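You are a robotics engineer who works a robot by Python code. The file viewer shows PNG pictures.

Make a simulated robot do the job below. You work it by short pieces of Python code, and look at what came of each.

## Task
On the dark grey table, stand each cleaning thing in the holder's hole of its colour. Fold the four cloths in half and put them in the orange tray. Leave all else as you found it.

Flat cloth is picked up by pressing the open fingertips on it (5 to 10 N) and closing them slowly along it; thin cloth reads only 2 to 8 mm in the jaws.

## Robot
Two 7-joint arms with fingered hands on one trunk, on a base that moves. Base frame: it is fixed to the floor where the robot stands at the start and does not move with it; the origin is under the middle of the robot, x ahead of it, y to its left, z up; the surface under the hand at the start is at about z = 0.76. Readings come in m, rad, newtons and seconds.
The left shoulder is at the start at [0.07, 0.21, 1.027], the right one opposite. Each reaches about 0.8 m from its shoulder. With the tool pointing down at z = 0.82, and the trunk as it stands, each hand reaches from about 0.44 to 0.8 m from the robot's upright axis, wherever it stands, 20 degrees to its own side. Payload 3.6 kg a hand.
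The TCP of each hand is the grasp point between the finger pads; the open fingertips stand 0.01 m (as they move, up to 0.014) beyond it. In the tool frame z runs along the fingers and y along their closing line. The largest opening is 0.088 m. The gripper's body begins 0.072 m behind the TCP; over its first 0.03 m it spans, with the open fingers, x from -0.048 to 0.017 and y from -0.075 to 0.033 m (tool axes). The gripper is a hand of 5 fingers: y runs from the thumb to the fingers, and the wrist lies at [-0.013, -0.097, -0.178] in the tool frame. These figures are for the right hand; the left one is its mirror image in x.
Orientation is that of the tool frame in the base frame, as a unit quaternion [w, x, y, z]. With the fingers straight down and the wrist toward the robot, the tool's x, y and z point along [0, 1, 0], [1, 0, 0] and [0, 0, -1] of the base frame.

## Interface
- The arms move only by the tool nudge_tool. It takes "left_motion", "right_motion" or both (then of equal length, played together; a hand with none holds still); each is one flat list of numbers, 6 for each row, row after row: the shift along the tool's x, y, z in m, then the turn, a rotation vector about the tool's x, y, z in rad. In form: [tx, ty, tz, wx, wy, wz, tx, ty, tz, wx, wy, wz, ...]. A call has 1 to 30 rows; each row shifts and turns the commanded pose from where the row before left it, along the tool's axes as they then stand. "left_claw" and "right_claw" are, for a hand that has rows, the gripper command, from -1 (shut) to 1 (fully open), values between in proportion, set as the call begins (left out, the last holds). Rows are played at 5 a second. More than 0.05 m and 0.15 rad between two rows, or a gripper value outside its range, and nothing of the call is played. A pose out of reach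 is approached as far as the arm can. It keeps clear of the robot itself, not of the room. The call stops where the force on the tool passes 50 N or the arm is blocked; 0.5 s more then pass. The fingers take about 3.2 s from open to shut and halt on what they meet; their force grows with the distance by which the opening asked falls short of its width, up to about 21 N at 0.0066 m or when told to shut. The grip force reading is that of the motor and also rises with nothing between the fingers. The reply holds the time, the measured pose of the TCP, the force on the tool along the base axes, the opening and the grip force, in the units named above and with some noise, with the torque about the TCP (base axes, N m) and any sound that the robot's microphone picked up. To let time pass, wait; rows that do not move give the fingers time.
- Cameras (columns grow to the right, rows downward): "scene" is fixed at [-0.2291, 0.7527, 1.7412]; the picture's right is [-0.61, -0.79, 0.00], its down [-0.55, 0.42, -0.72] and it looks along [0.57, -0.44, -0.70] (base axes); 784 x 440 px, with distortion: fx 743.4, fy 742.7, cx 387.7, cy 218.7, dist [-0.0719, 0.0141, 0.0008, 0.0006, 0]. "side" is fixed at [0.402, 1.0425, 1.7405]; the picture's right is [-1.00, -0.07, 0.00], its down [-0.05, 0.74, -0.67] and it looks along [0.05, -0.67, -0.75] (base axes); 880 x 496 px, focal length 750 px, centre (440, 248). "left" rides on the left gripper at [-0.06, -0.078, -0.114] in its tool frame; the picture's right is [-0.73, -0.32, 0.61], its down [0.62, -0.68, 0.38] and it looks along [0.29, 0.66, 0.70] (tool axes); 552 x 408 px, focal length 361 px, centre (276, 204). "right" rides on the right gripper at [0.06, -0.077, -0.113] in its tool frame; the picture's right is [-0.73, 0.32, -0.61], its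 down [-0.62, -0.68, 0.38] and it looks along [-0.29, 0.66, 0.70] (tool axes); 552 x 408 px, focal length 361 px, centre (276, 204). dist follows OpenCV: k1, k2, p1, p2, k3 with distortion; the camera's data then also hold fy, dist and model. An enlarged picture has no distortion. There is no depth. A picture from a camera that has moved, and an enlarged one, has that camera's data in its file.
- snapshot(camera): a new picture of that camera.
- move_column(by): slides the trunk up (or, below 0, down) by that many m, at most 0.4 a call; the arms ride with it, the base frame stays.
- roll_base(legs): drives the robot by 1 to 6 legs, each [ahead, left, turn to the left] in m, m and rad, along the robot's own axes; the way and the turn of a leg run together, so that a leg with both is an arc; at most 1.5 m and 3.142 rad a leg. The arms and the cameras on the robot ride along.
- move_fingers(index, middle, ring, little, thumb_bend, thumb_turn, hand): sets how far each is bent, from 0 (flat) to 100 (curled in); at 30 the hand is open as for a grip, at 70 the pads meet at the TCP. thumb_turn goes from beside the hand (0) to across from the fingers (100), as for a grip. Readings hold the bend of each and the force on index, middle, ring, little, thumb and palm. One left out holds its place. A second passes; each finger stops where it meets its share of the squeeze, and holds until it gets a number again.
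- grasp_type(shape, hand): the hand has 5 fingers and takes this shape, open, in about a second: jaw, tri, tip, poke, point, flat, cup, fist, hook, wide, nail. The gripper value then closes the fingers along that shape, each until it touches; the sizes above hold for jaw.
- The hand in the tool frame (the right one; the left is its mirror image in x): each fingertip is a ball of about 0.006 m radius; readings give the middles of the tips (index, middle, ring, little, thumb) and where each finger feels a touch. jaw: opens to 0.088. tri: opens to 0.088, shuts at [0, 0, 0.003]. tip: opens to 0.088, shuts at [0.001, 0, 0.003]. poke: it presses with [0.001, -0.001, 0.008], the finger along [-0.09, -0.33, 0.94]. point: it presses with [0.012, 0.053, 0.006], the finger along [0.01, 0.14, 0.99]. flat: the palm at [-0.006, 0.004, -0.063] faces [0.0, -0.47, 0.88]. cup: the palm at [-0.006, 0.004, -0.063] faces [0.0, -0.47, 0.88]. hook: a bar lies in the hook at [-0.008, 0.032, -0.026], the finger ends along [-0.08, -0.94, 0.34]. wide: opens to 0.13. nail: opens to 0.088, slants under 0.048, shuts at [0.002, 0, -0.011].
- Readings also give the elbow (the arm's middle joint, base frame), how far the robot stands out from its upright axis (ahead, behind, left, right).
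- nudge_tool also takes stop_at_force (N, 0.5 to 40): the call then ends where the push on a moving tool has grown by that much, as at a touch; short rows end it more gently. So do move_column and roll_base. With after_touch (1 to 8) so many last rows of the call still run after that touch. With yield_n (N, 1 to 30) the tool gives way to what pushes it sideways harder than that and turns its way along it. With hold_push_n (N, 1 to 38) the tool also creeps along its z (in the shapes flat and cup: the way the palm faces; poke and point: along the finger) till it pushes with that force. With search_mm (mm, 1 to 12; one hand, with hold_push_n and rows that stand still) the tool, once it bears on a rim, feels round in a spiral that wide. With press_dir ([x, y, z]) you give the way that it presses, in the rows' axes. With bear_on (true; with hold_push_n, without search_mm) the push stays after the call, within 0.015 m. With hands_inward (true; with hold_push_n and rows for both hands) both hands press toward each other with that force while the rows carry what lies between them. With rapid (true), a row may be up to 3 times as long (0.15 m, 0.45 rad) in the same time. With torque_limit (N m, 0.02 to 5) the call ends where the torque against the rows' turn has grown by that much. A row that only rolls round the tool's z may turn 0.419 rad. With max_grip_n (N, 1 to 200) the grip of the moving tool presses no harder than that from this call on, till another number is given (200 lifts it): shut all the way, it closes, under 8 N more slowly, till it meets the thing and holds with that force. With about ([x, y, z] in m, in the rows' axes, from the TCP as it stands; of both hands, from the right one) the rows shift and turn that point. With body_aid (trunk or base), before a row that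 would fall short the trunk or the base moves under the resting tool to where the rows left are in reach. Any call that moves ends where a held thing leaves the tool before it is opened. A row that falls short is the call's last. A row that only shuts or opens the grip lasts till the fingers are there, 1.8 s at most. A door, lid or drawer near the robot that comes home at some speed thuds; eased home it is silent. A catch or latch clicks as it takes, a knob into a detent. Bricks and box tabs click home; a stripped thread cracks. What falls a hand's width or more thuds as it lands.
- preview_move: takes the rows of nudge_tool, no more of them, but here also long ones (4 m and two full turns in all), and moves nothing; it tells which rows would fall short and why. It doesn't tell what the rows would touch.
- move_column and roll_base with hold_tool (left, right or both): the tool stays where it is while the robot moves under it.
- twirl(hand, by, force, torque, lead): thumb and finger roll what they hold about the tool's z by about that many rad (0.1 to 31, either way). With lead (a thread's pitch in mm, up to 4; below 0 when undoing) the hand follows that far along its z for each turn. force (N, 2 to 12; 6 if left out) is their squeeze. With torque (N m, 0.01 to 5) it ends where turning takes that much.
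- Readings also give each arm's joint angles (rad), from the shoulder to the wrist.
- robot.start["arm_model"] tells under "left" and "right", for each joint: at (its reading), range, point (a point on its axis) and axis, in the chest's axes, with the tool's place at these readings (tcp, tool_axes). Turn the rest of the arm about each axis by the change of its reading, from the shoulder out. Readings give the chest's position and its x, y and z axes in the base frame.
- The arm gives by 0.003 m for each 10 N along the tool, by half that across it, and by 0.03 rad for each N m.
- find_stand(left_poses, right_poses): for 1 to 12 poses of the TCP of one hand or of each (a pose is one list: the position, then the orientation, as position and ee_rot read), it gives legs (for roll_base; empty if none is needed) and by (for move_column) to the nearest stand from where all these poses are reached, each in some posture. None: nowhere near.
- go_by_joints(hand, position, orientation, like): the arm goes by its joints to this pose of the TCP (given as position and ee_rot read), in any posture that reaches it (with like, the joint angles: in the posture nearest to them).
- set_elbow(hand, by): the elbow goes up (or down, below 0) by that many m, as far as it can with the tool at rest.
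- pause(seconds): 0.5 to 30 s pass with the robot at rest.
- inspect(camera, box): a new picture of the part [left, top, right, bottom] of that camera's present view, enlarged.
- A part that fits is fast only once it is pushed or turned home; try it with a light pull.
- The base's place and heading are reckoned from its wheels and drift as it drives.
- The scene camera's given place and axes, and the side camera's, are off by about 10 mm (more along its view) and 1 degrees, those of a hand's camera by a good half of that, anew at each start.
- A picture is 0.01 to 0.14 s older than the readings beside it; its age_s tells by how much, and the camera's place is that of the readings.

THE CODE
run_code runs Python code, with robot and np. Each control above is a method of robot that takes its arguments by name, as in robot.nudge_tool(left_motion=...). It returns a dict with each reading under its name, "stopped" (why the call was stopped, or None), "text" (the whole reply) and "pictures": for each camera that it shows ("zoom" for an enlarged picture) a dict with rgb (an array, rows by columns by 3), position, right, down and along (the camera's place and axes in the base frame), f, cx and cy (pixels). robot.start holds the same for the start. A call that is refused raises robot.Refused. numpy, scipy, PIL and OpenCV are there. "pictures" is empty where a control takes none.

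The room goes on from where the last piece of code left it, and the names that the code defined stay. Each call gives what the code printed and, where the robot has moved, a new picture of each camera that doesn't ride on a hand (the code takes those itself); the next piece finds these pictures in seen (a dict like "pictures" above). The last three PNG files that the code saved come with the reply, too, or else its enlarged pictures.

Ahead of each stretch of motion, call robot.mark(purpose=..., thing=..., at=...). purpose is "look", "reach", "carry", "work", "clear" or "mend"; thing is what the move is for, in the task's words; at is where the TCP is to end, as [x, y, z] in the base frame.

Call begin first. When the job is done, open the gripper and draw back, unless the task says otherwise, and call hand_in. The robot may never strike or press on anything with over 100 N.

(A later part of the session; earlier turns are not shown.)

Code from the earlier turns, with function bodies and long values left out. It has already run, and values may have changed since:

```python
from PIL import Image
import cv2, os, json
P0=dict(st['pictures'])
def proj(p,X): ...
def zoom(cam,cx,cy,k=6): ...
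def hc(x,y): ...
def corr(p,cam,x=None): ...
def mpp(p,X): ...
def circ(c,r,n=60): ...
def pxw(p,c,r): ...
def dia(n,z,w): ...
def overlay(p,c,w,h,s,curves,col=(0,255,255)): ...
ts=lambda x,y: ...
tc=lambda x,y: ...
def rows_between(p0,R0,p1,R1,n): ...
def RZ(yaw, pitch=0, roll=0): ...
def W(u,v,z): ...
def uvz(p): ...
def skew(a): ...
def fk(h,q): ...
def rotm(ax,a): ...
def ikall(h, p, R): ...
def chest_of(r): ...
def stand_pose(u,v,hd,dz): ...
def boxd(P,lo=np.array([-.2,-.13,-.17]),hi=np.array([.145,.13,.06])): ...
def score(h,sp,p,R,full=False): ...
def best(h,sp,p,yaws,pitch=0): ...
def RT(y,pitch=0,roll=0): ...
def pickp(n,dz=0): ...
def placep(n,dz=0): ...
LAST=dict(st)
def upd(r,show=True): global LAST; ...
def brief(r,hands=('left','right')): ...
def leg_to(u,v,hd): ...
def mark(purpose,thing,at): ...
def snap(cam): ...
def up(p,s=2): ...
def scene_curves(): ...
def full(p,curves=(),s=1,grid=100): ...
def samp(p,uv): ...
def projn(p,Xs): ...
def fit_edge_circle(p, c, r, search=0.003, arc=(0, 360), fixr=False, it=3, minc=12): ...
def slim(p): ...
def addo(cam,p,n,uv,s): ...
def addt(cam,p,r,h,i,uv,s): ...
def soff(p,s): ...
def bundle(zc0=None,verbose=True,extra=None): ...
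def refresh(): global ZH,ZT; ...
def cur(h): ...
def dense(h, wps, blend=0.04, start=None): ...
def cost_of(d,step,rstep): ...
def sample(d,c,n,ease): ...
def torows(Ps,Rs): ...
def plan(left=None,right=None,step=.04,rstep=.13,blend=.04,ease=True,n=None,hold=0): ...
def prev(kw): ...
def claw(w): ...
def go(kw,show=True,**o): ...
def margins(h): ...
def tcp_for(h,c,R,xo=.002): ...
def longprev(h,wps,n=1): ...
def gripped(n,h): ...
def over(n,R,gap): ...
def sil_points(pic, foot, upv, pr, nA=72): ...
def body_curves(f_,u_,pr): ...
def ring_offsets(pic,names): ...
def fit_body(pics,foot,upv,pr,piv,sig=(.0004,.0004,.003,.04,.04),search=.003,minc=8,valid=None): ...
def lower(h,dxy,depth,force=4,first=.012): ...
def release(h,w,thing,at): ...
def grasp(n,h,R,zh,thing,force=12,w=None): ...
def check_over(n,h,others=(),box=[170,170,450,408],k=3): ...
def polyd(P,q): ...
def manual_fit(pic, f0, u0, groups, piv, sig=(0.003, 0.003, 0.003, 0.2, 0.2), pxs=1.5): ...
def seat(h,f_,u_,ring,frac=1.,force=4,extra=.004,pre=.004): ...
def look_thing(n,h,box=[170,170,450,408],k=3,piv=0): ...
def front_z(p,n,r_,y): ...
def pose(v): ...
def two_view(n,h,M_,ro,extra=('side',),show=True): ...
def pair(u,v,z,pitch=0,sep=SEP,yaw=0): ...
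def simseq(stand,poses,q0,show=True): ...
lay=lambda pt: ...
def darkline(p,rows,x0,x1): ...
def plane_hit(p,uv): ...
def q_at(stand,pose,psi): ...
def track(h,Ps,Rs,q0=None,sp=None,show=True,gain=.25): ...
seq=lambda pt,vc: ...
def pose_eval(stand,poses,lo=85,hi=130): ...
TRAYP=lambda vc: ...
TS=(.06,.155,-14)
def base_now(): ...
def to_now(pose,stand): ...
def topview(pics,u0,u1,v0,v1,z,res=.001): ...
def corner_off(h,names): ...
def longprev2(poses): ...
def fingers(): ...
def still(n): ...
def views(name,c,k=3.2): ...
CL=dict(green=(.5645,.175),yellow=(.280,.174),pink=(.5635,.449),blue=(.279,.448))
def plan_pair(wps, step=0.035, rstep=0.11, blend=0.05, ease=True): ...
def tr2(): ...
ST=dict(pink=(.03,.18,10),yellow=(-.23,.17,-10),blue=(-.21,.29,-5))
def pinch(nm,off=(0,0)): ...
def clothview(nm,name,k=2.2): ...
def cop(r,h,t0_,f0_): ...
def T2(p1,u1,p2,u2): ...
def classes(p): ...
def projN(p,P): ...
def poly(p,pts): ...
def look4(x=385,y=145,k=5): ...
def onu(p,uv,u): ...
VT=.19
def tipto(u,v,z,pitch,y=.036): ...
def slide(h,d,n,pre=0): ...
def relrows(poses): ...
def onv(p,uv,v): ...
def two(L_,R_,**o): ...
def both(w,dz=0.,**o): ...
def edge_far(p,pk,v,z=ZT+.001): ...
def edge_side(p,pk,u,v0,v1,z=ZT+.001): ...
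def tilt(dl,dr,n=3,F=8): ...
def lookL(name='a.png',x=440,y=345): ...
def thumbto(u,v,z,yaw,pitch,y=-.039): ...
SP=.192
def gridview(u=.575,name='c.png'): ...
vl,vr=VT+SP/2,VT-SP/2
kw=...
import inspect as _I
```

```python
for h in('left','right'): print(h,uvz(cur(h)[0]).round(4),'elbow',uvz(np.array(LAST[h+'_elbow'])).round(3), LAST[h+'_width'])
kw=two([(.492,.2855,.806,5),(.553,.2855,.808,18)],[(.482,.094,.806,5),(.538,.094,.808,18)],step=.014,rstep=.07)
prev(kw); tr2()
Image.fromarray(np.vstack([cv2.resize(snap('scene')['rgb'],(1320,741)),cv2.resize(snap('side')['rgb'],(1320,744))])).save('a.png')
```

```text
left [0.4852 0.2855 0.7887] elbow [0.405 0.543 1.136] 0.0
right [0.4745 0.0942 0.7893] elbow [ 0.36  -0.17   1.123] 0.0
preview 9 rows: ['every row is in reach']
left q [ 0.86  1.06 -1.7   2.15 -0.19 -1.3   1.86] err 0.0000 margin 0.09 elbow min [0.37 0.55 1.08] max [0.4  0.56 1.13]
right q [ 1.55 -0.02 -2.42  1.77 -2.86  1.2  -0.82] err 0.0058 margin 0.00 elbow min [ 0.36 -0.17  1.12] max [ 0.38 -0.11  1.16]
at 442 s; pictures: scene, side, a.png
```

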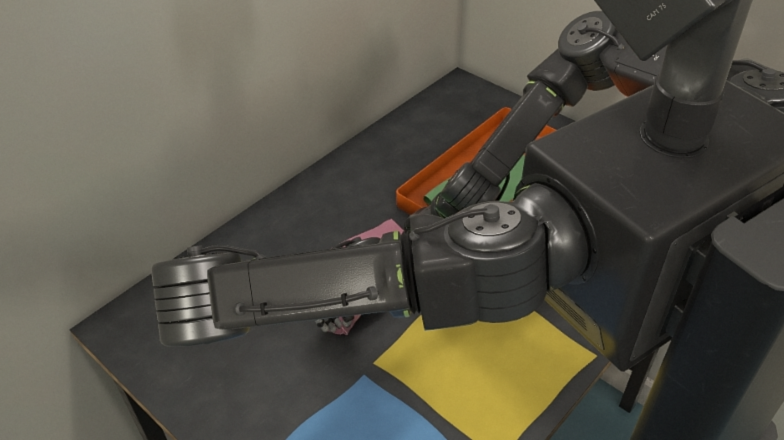

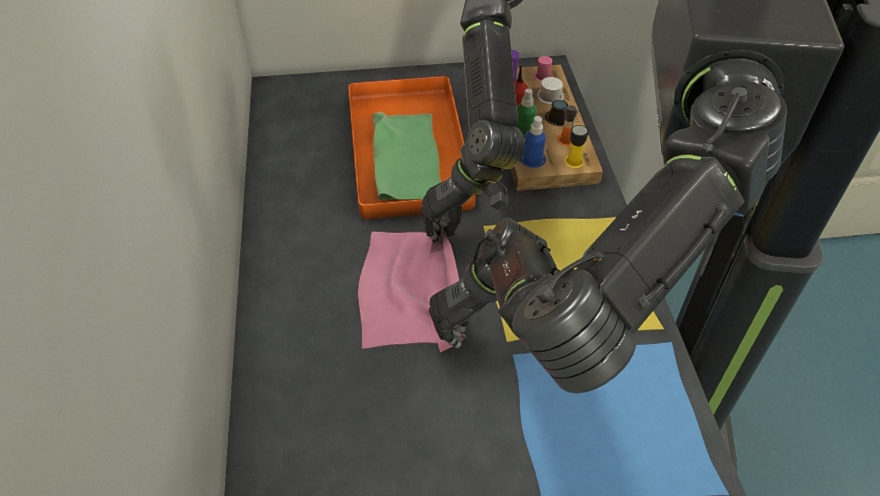

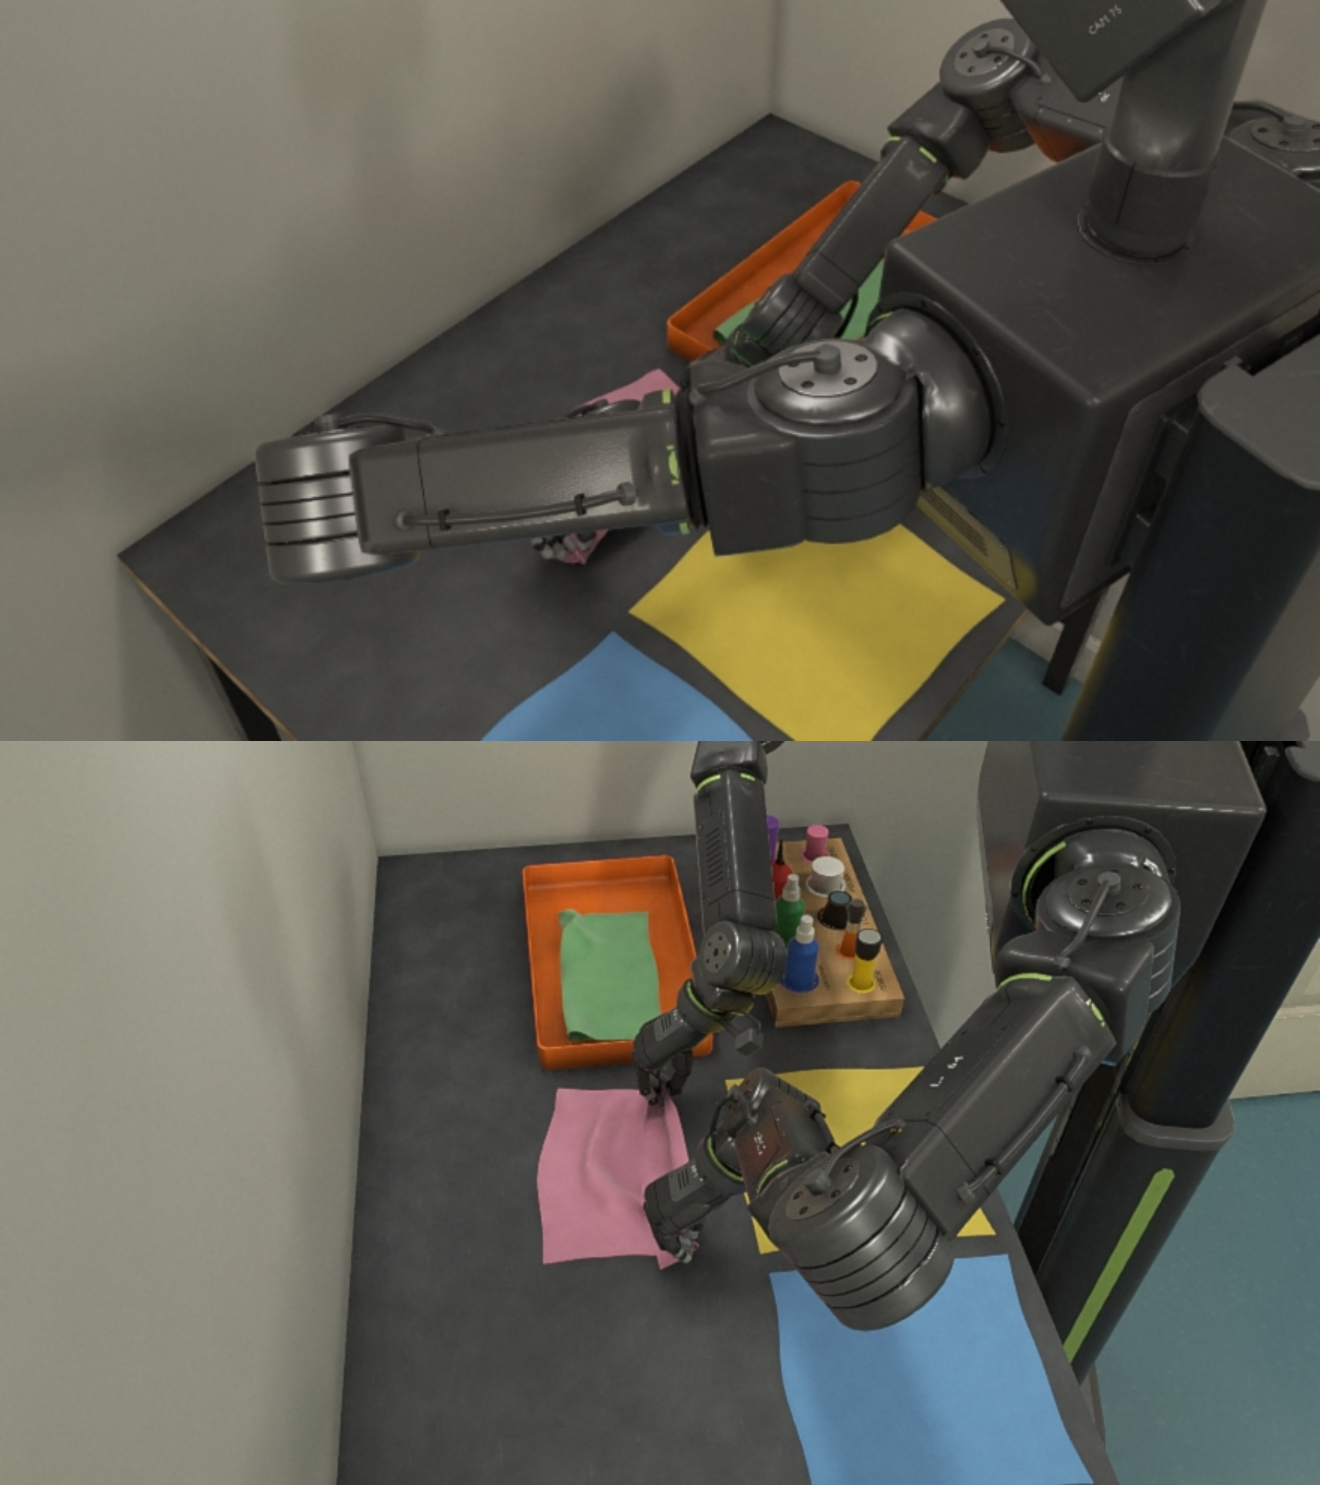

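```python
mark('work','pink cloth',W(.546,.19,.808))
r=go(kw)
views('b.png',W(.54,.19,.78))
clothview('pink','pink_now.png')
```

```text
t 444.3 stopped: None
  > left joints allow a turn about the tool's z of: [1.396, 0.0]
  > right joints allow a turn about the tool's z of: [4.887, 0.0]
  left uvz [0.5528 0.2858 0.8082] yaw 0.1 tilt 17.9 F [0.8, 0.5, 1.9] w 0.0 g 21.0 q [1.23, 1.0, -2.12, 2.17, -0.13, -1.34, 2.06] elb [0.402 0.54  1.113]
  right uvz [0.5379 0.0946 0.8088] yaw 0.3 tilt 18.0 F [-0.3, 0.4, 0.4] w 0.0 g 21.6 q [1.62, -0.08, -2.48, 1.8, -2.85, 1.18, -0.73] elb [ 0.385 -0.098  1.181]
at 444 s; pictures: scene, side, b.png, pink_now.png
```

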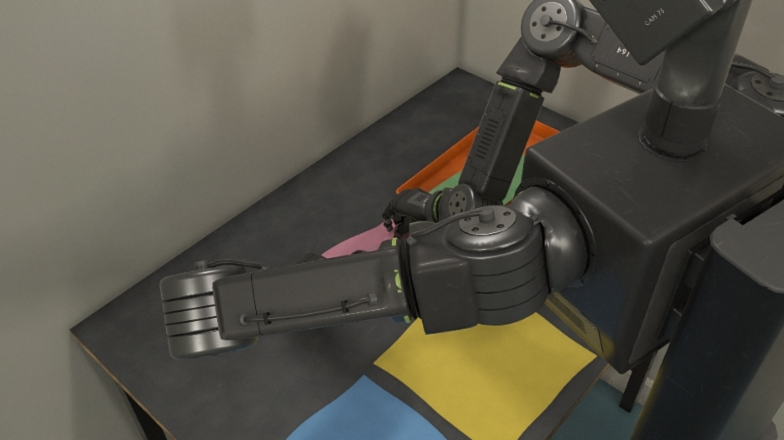

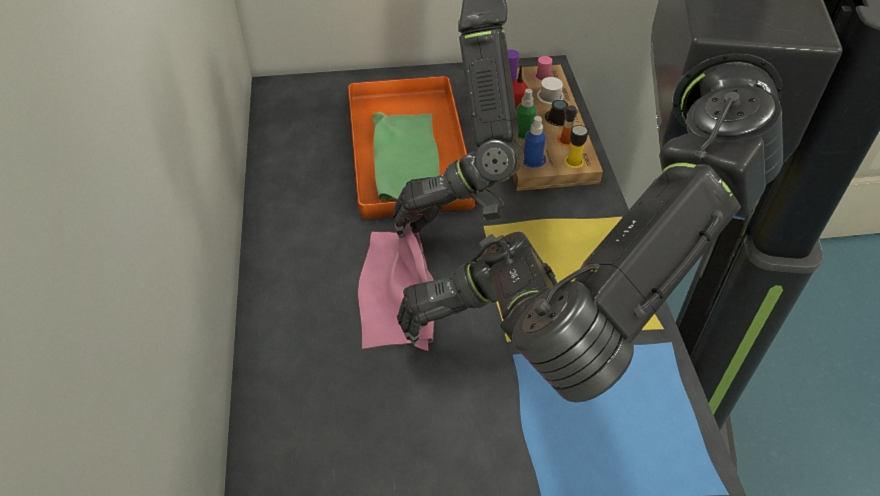

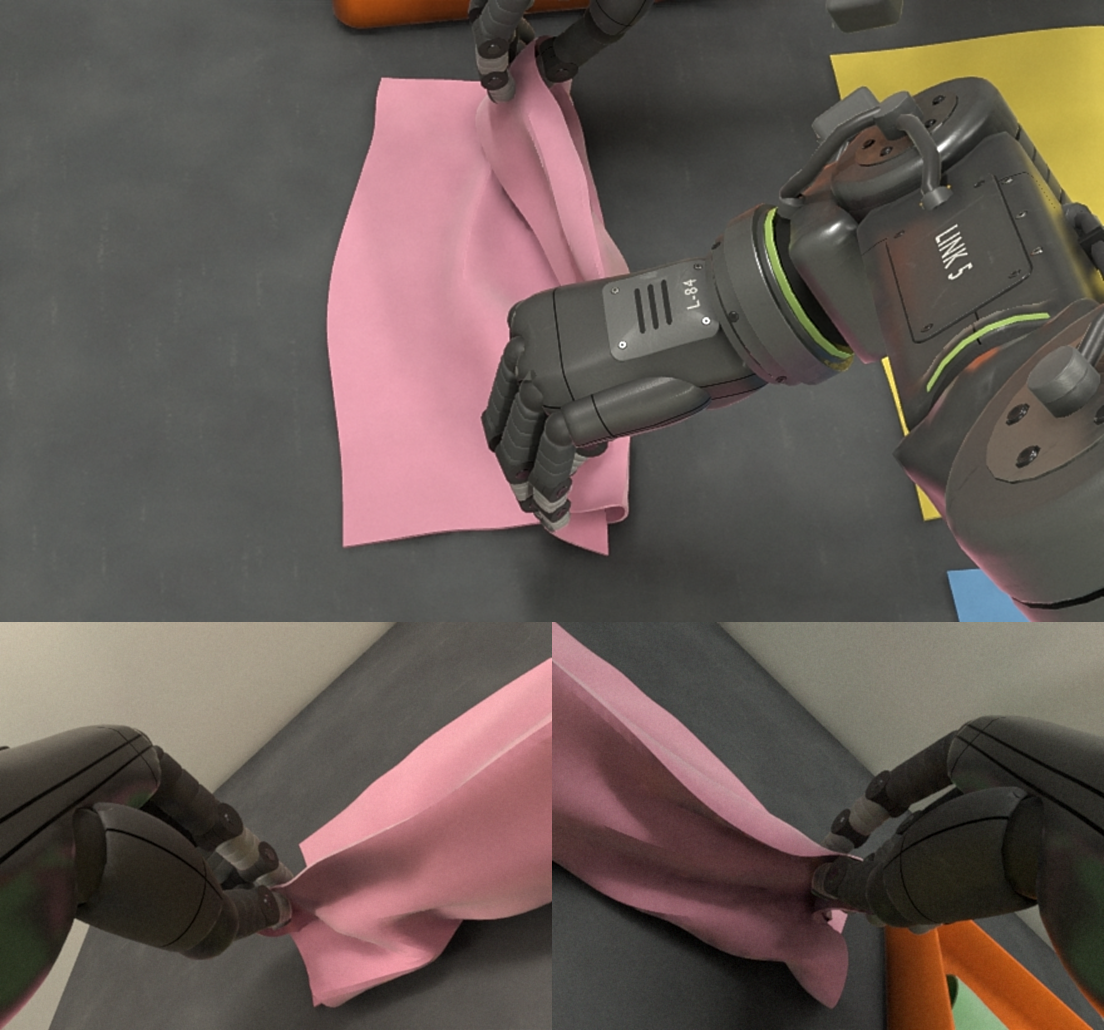

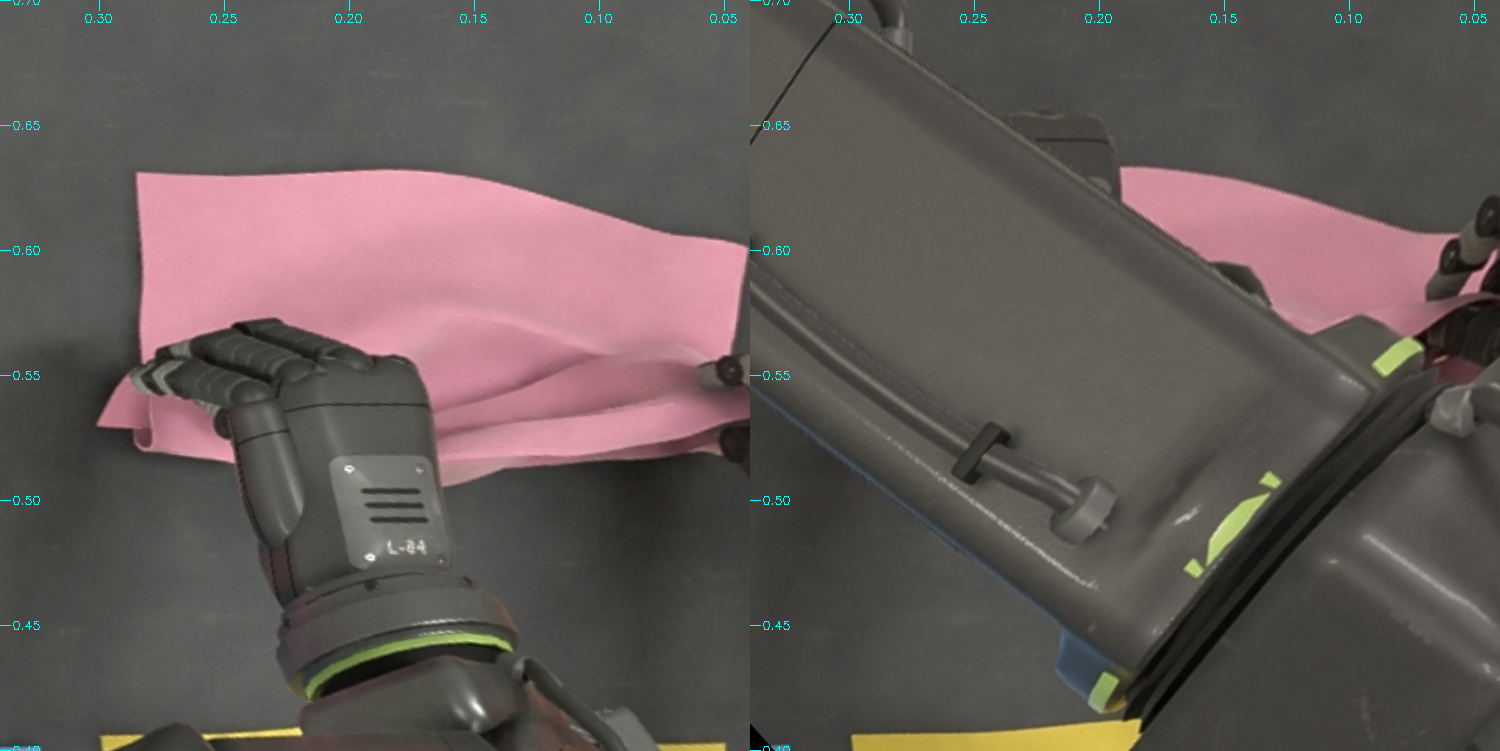

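```python
mark('mend','pink cloth',W(.481,.19,.783))
kw=two([(.505,.2855,.803,-2),(.486,.2855,.783,-14)],[(.493,.094,.803,-2),(.474,.094,.783,-14)],step=.014,rstep=.08)
if prev(kw):
    r=go(kw)
    views('b.png',W(.52,.19,.78))
    clothview('pink','pink_now.png')
```

```text
preview 9 rows: ['every row is in reach']
t 446.4 stopped: None
  > left joints allow a turn about the tool's z of: [0.873, -1.745]
  > right joints allow a turn about the tool's z of: [1.396, -0.698]
  left uvz [0.4859 0.285  0.7828] yaw 0.1 tilt 13.8 F [0.9, 0.8, 0.0] w 0.0 g 21.1 q [1.35, 1.03, -2.11, 2.17, 0.55, -1.11, 1.78] elb [0.406 0.543 1.135]
  right uvz [0.4741 0.094  0.7831] yaw 0.0 tilt 13.7 F [0.6, 0.4, 1.7] w 0.0 g 21.0 q [1.39, 0.19, -2.07, 1.76, -2.34, 1.09, -1.48] elb [ 0.361 -0.169  1.121]
at 446 s; pictures: scene, side, b.png, pink_now.png
```

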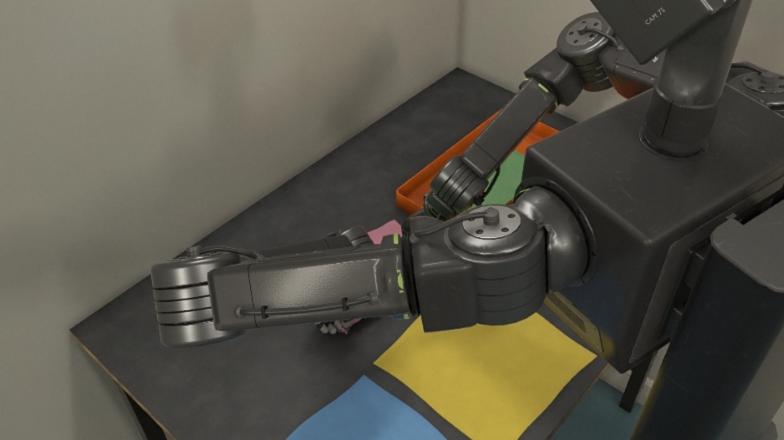

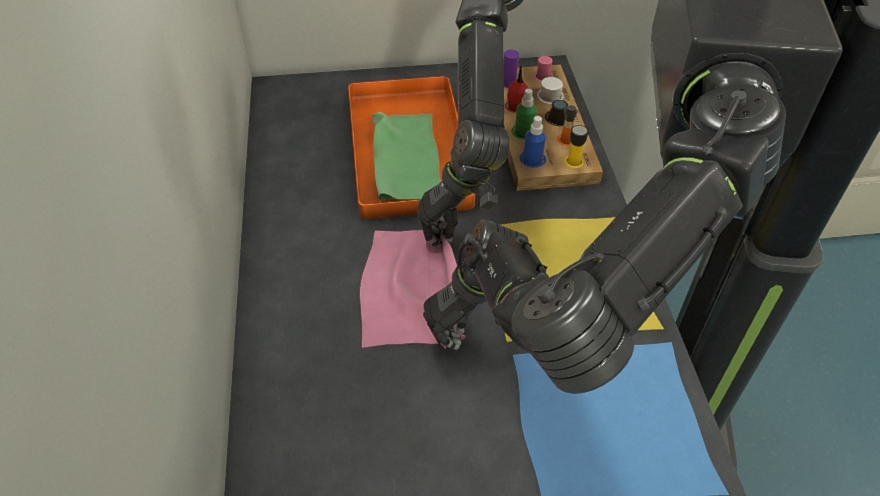

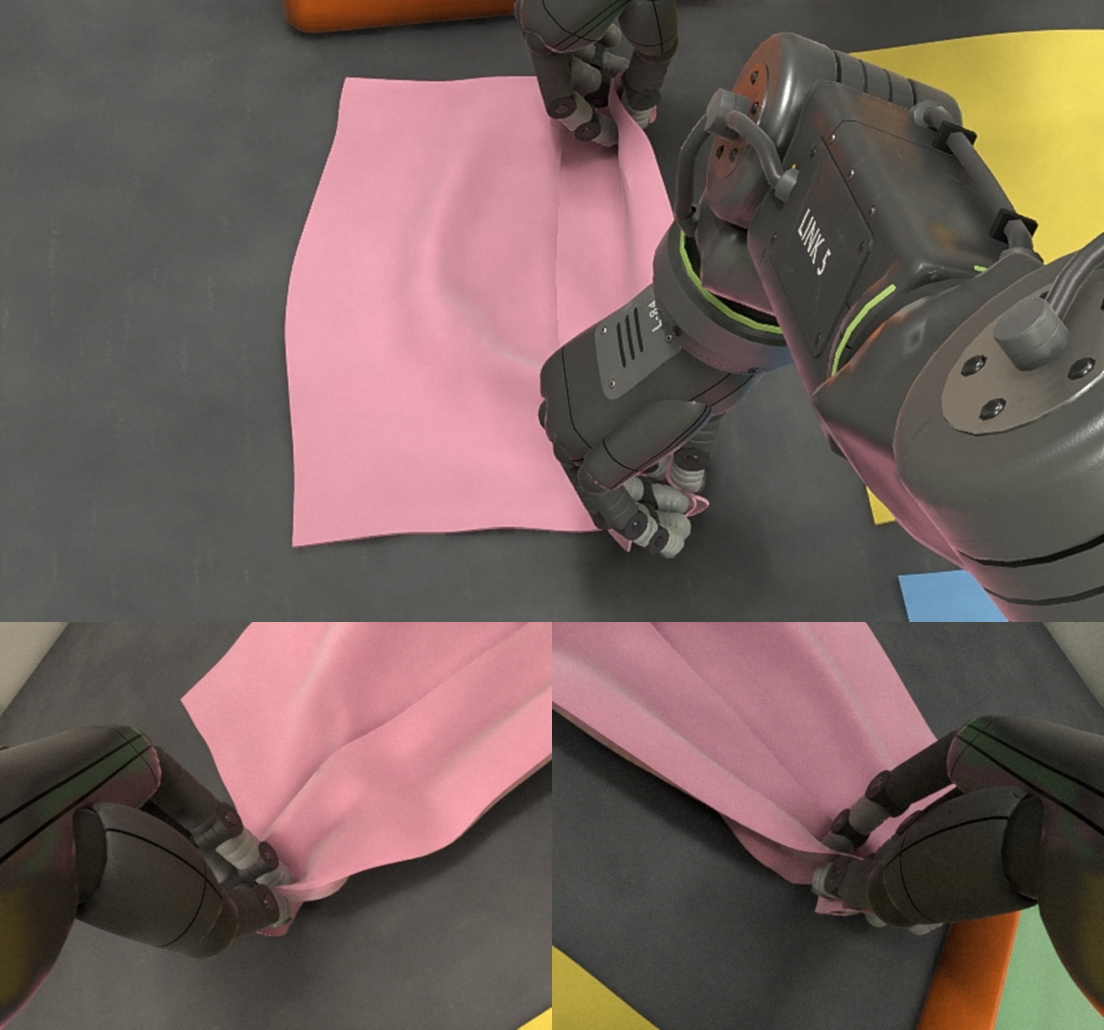

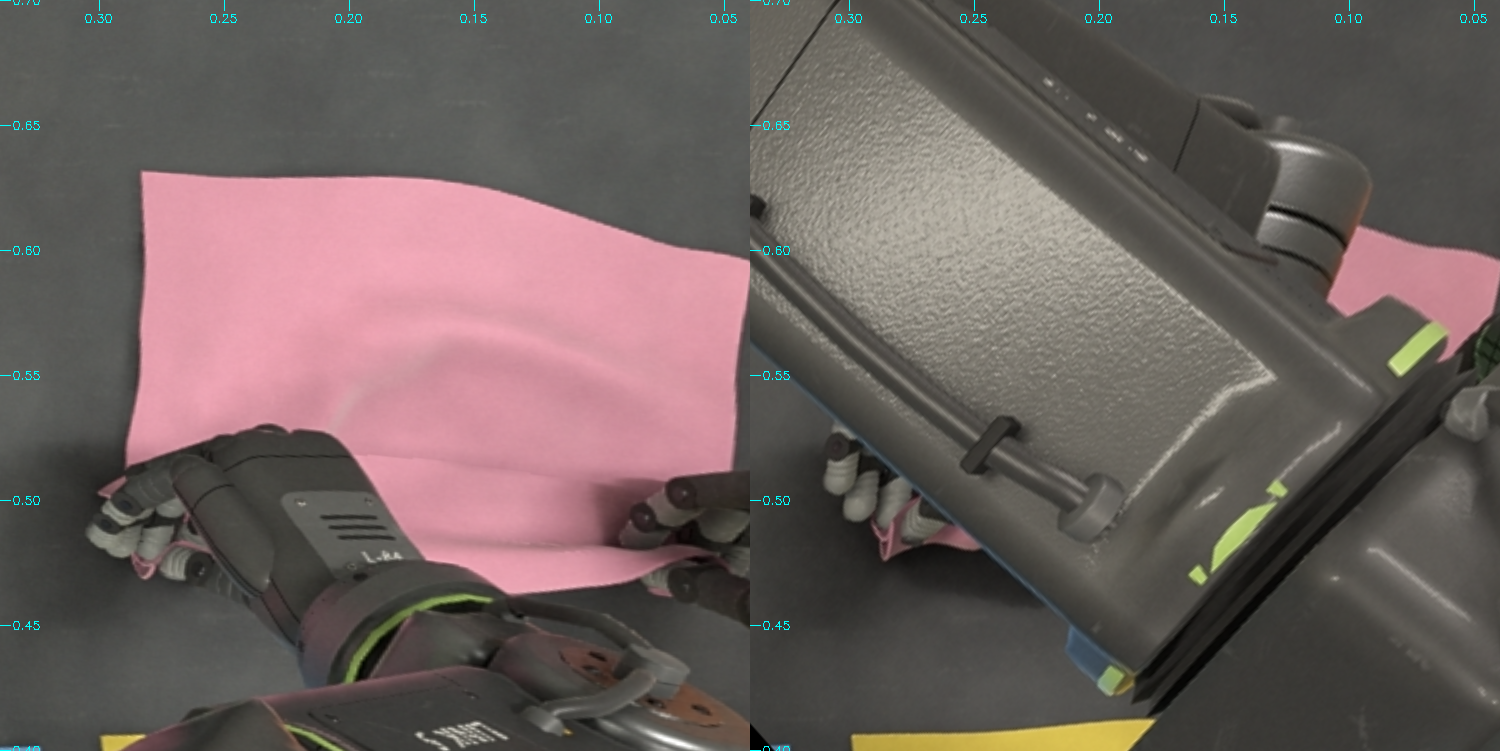

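```python
mark('work','pink cloth',W(.476,.187,.778))
kw=two([(.485,.285,.783,-14),(.482,.277,.7785,-16)],[(.473,.094,.783,-14),(.471,.094,.7785,-16)],n=5,ease=False,hold=1)
r=go(kw,left_claw=claw(.03),right_claw=claw(.03))
fingers()
views('b.png',W(.52,.19,.78))
clothview('pink','pink_now.png')
```

```text
t 448.2 stopped: None
  > left joints allow a turn about the tool's z of: [0.873, -1.92]
  > right joints allow a turn about the tool's z of: [1.396, -0.698]
  left uvz [0.4819 0.2771 0.7785] yaw 0.1 tilt 15.8 F [-0.1, 0.5, -0.2] w 0.0299 g 0.0 q [1.34, 1.0, -2.1, 2.15, 0.59, -1.11, 1.78] elb [0.411 0.536 1.132]
  right uvz [0.4706 0.0939 0.7778] yaw -0.1 tilt 16.2 F [0.9, 0.7, 1.9] w 0.0306 g 0.0 q [1.39, 0.18, -2.07, 1.73, -2.28, 1.08, -1.51] elb [ 0.361 -0.167  1.119]
  left tips [[-0.0044, 0.0208, 0.0022], [0.0097, 0.021, 0.0028], [0.0238, 0.0209, 0.0], [-0.0004, -0.0222, 0.0034]] f [0.1, 0.1, 0.1, 0.0, 0.1, 0.0]
  right tips [[0.0047, 0.0206, 0.0045], [-0.0105, 0.0209, 0.0032], [-0.0237, 0.0224, 0.0001], [-0.0006, -0.021, 0.0018]] f [0.0, 0.1, 0.1, 0.1, 0.0, 0.1]
at 448 s; pictures: scene, side, b.png, pink_now.png
```

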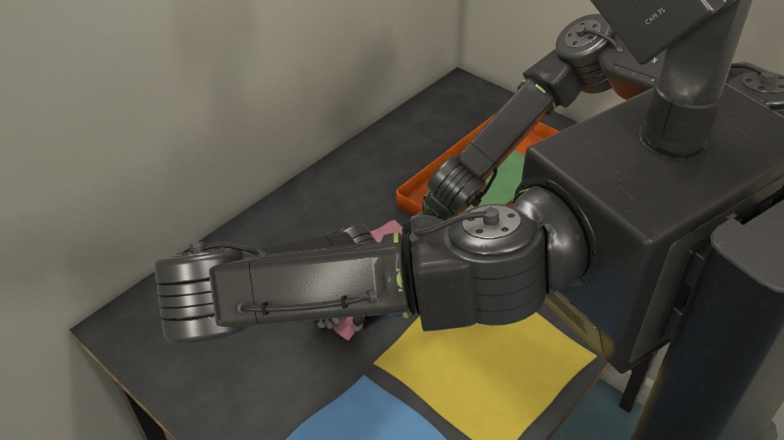

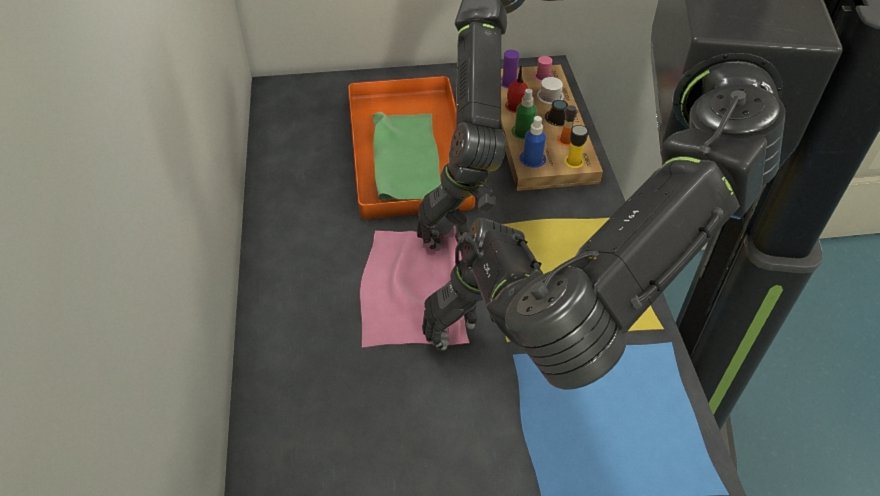

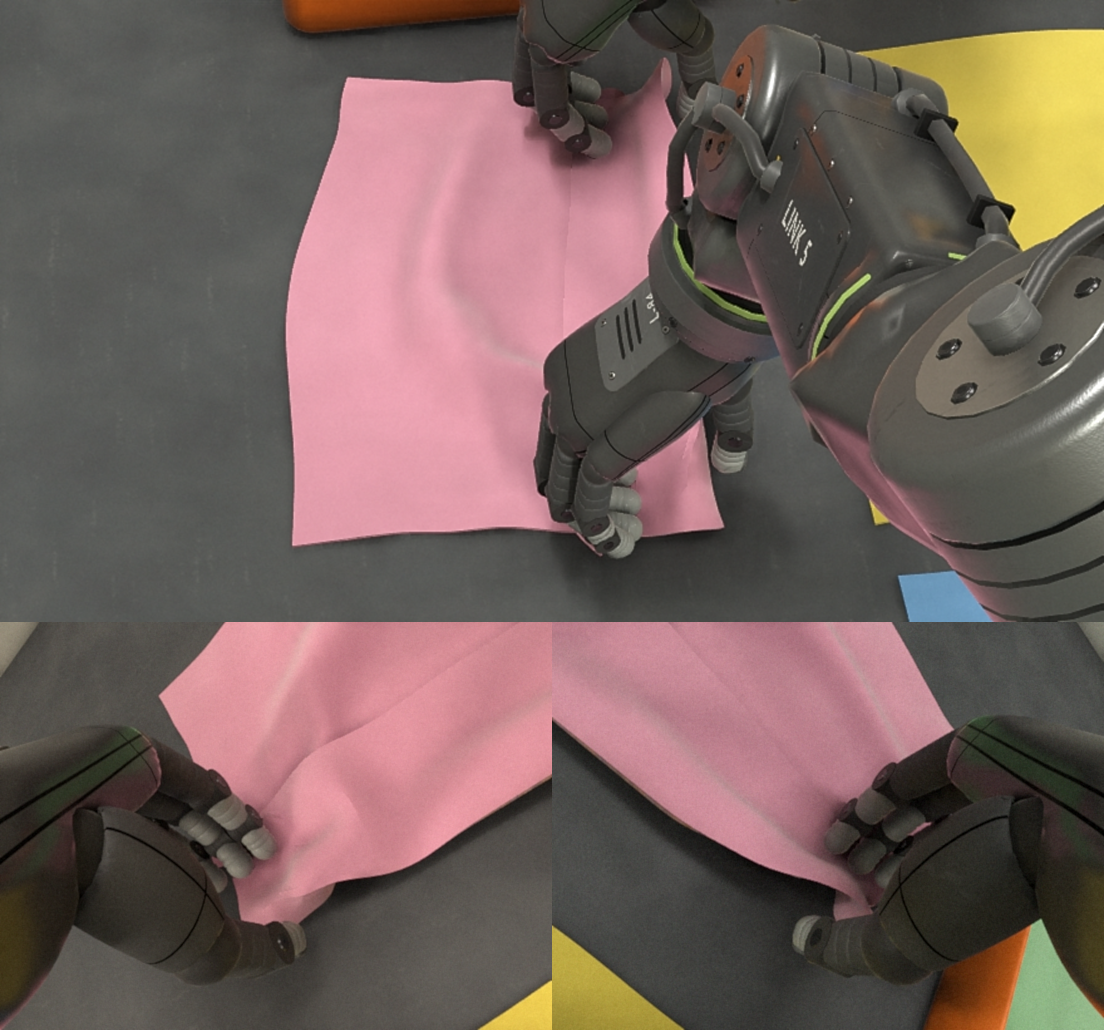

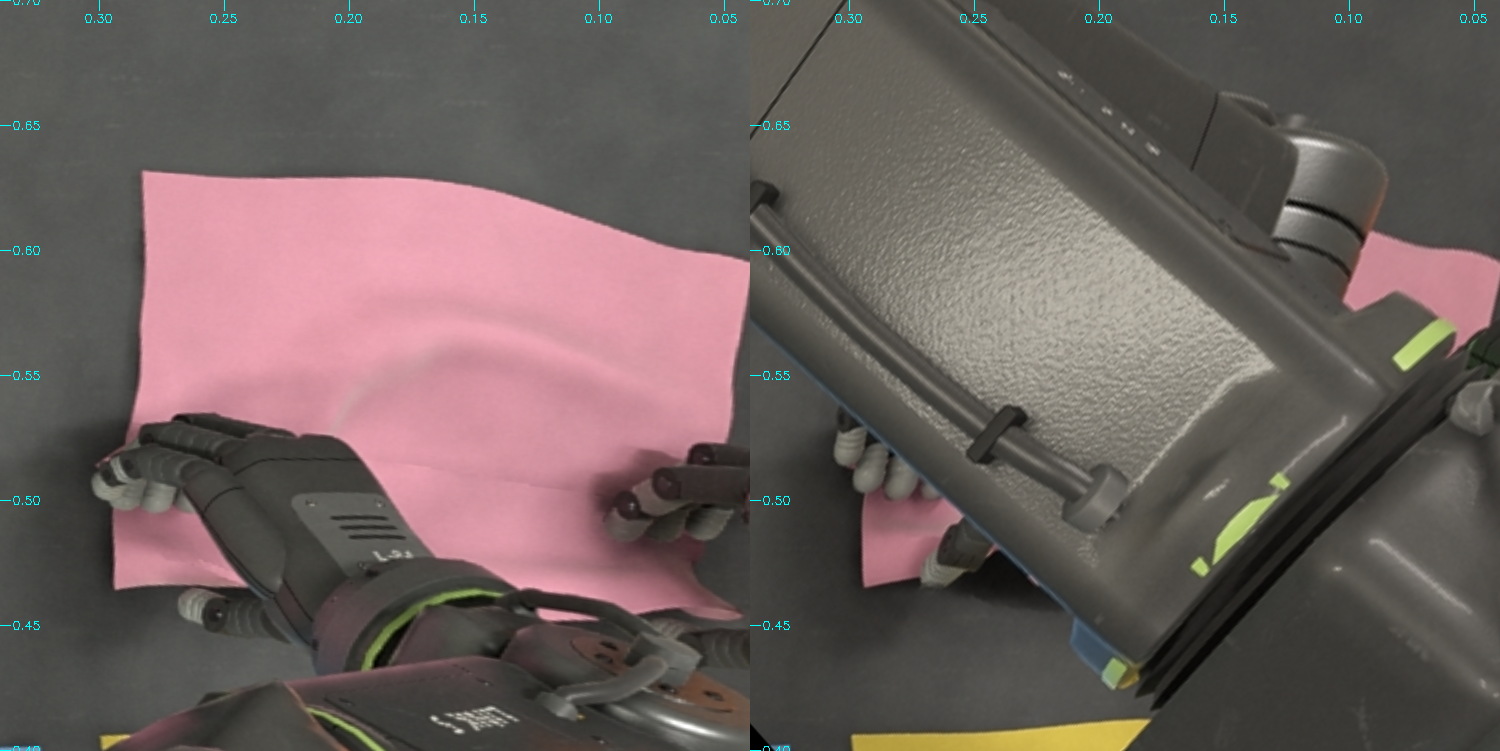

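```python
cs=corr(P0['side'],'side')
uv=proj(cs,W(.485,.28,.767)); a=zoom('side',uv[0],uv[1],9)['rgb']
uv=proj(cs,W(.475,.06,.767)); b=zoom('side',uv[0],uv[1],9)['rgb']
c=zoom('left',320,250,2.6)['rgb']; d=zoom('right',260,250,2.6)['rgb']
rs=lambda x,w,h:cv2.resize(x,(w,h),interpolation=cv2.INTER_CUBIC)
Image.fromarray(np.vstack([np.hstack([rs(a,880,496),rs(b,880,496)]),np.hstack([rs(c,880,650),rs(d,880,650)])])).save('a.png')
```

```text
at 448 s; pictures: a.png
```

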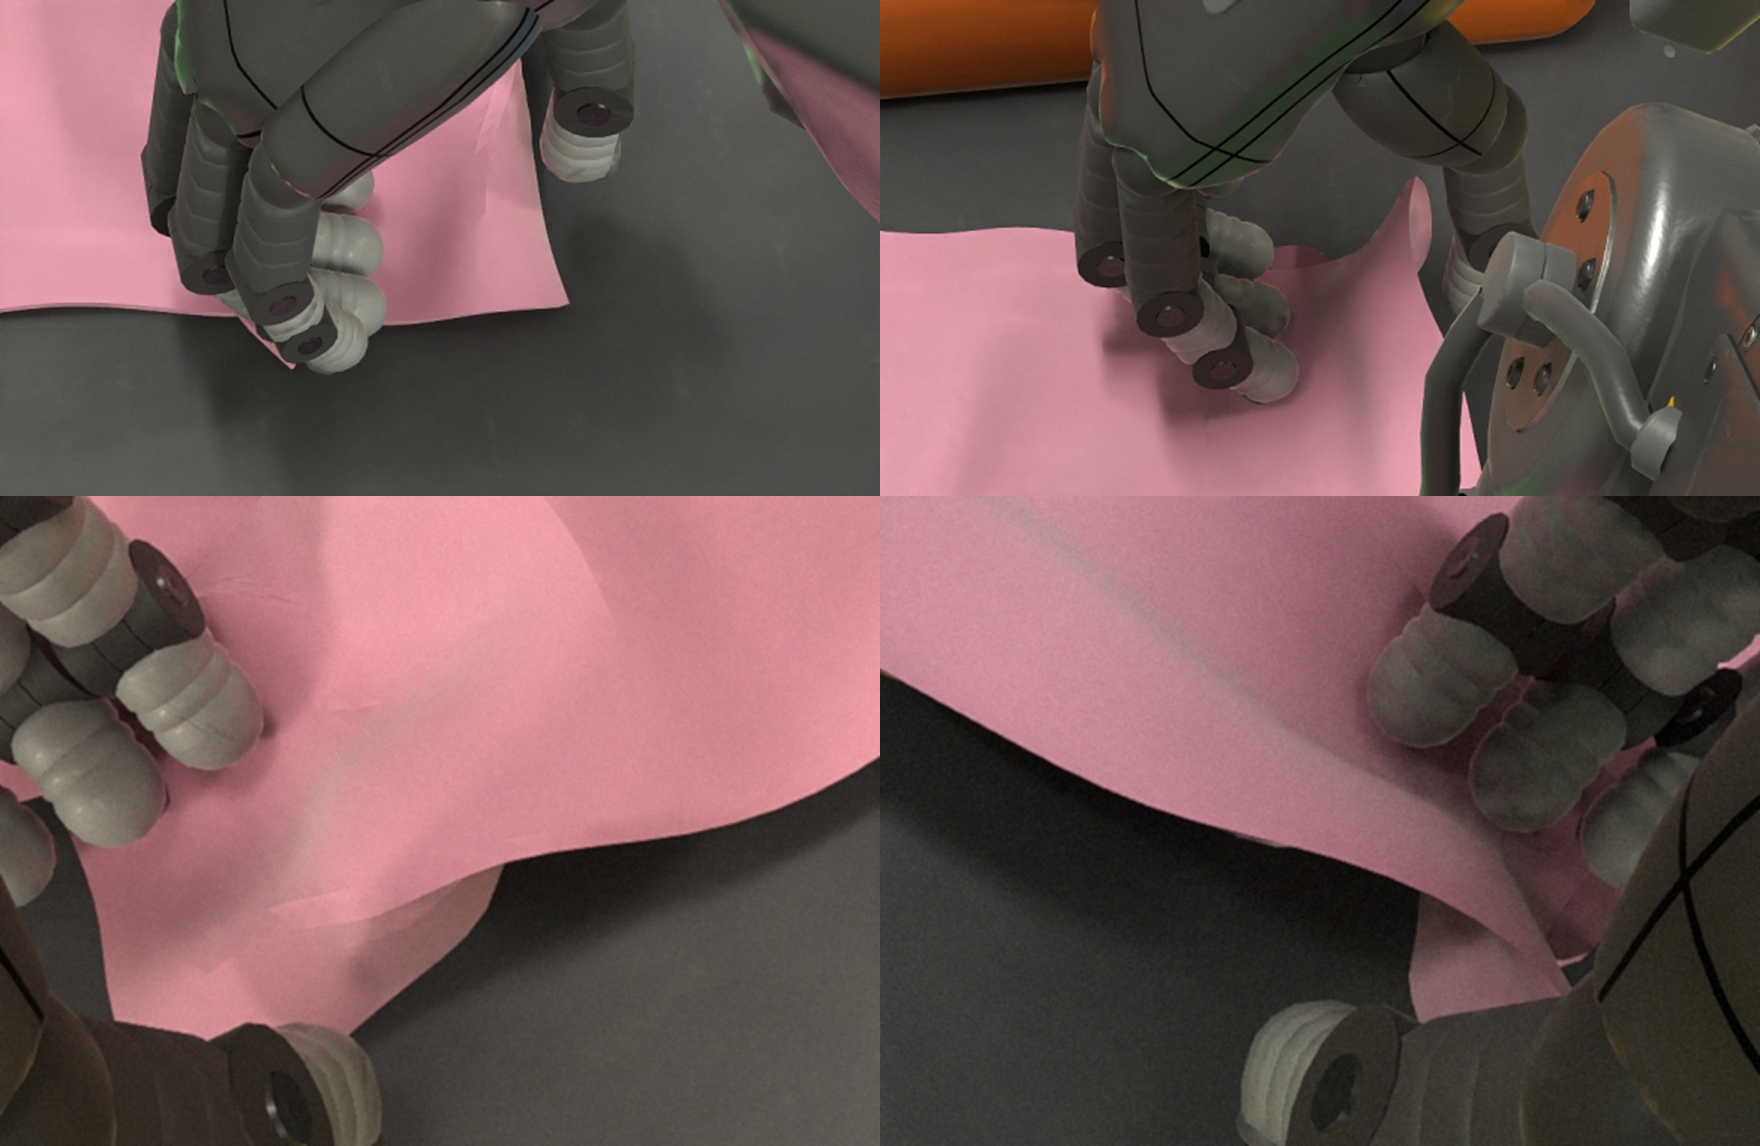

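```python
mark('reach','pink cloth',W(.515,.172,.805))
kw=two([(.483,.277,.80,-12),(.522,.245,.807,0)],[(.472,.094,.80,-12),(.51,.10,.807,0)],step=.018,rstep=.08,blend=.015)
if prev(kw):
    r=go(kw)
    views('b.png',W(.52,.19,.78))
    clothview('pink','pink_now.png')
    uv=proj(cs,W(.495,.27,.767)); a=zoom('side',uv[0],uv[1],8)['rgb']
    uv=proj(cs,W(.475,.06,.767)); b=zoom('side',uv[0],uv[1],8)['rgb']
    c=zoom('left',340,320,2)['rgb']; d=zoom('right',230,320,2)['rgb']
    Image.fromarray(np.vstack([np.hstack([rs(a,880,496),rs(b,880,496)]),np.hstack([rs(c,880,650),rs(d,880,650)])])).save('a.png')
```

```text
preview 6 rows: ['every row is in reach']
t 450.1 stopped: None
  > left joints allow a turn about the tool's z of: [1.047, -1.047]
  > right joints allow a turn about the tool's z of: [0.524, -1.396]
  left uvz [0.5219 0.2454 0.8063] yaw -0.2 tilt 0.6 F [0.9, 0.8, 0.6] w 0.0298 g 0.0 q [1.33, 0.92, -2.07, 2.18, 0.34, -1.27, 1.92] elb [0.426 0.516 1.127]
  right uvz [0.5102 0.1002 0.8068] yaw 0.0 tilt 0.2 F [-0.2, 0.5, 0.9] w 0.0306 g 0.0 q [1.41, 0.18, -2.08, 1.79, -2.6, 1.15, -1.33] elb [ 0.363 -0.166  1.126]
at 450 s; pictures: scene, side, b.png, pink_now.png, a.png
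```

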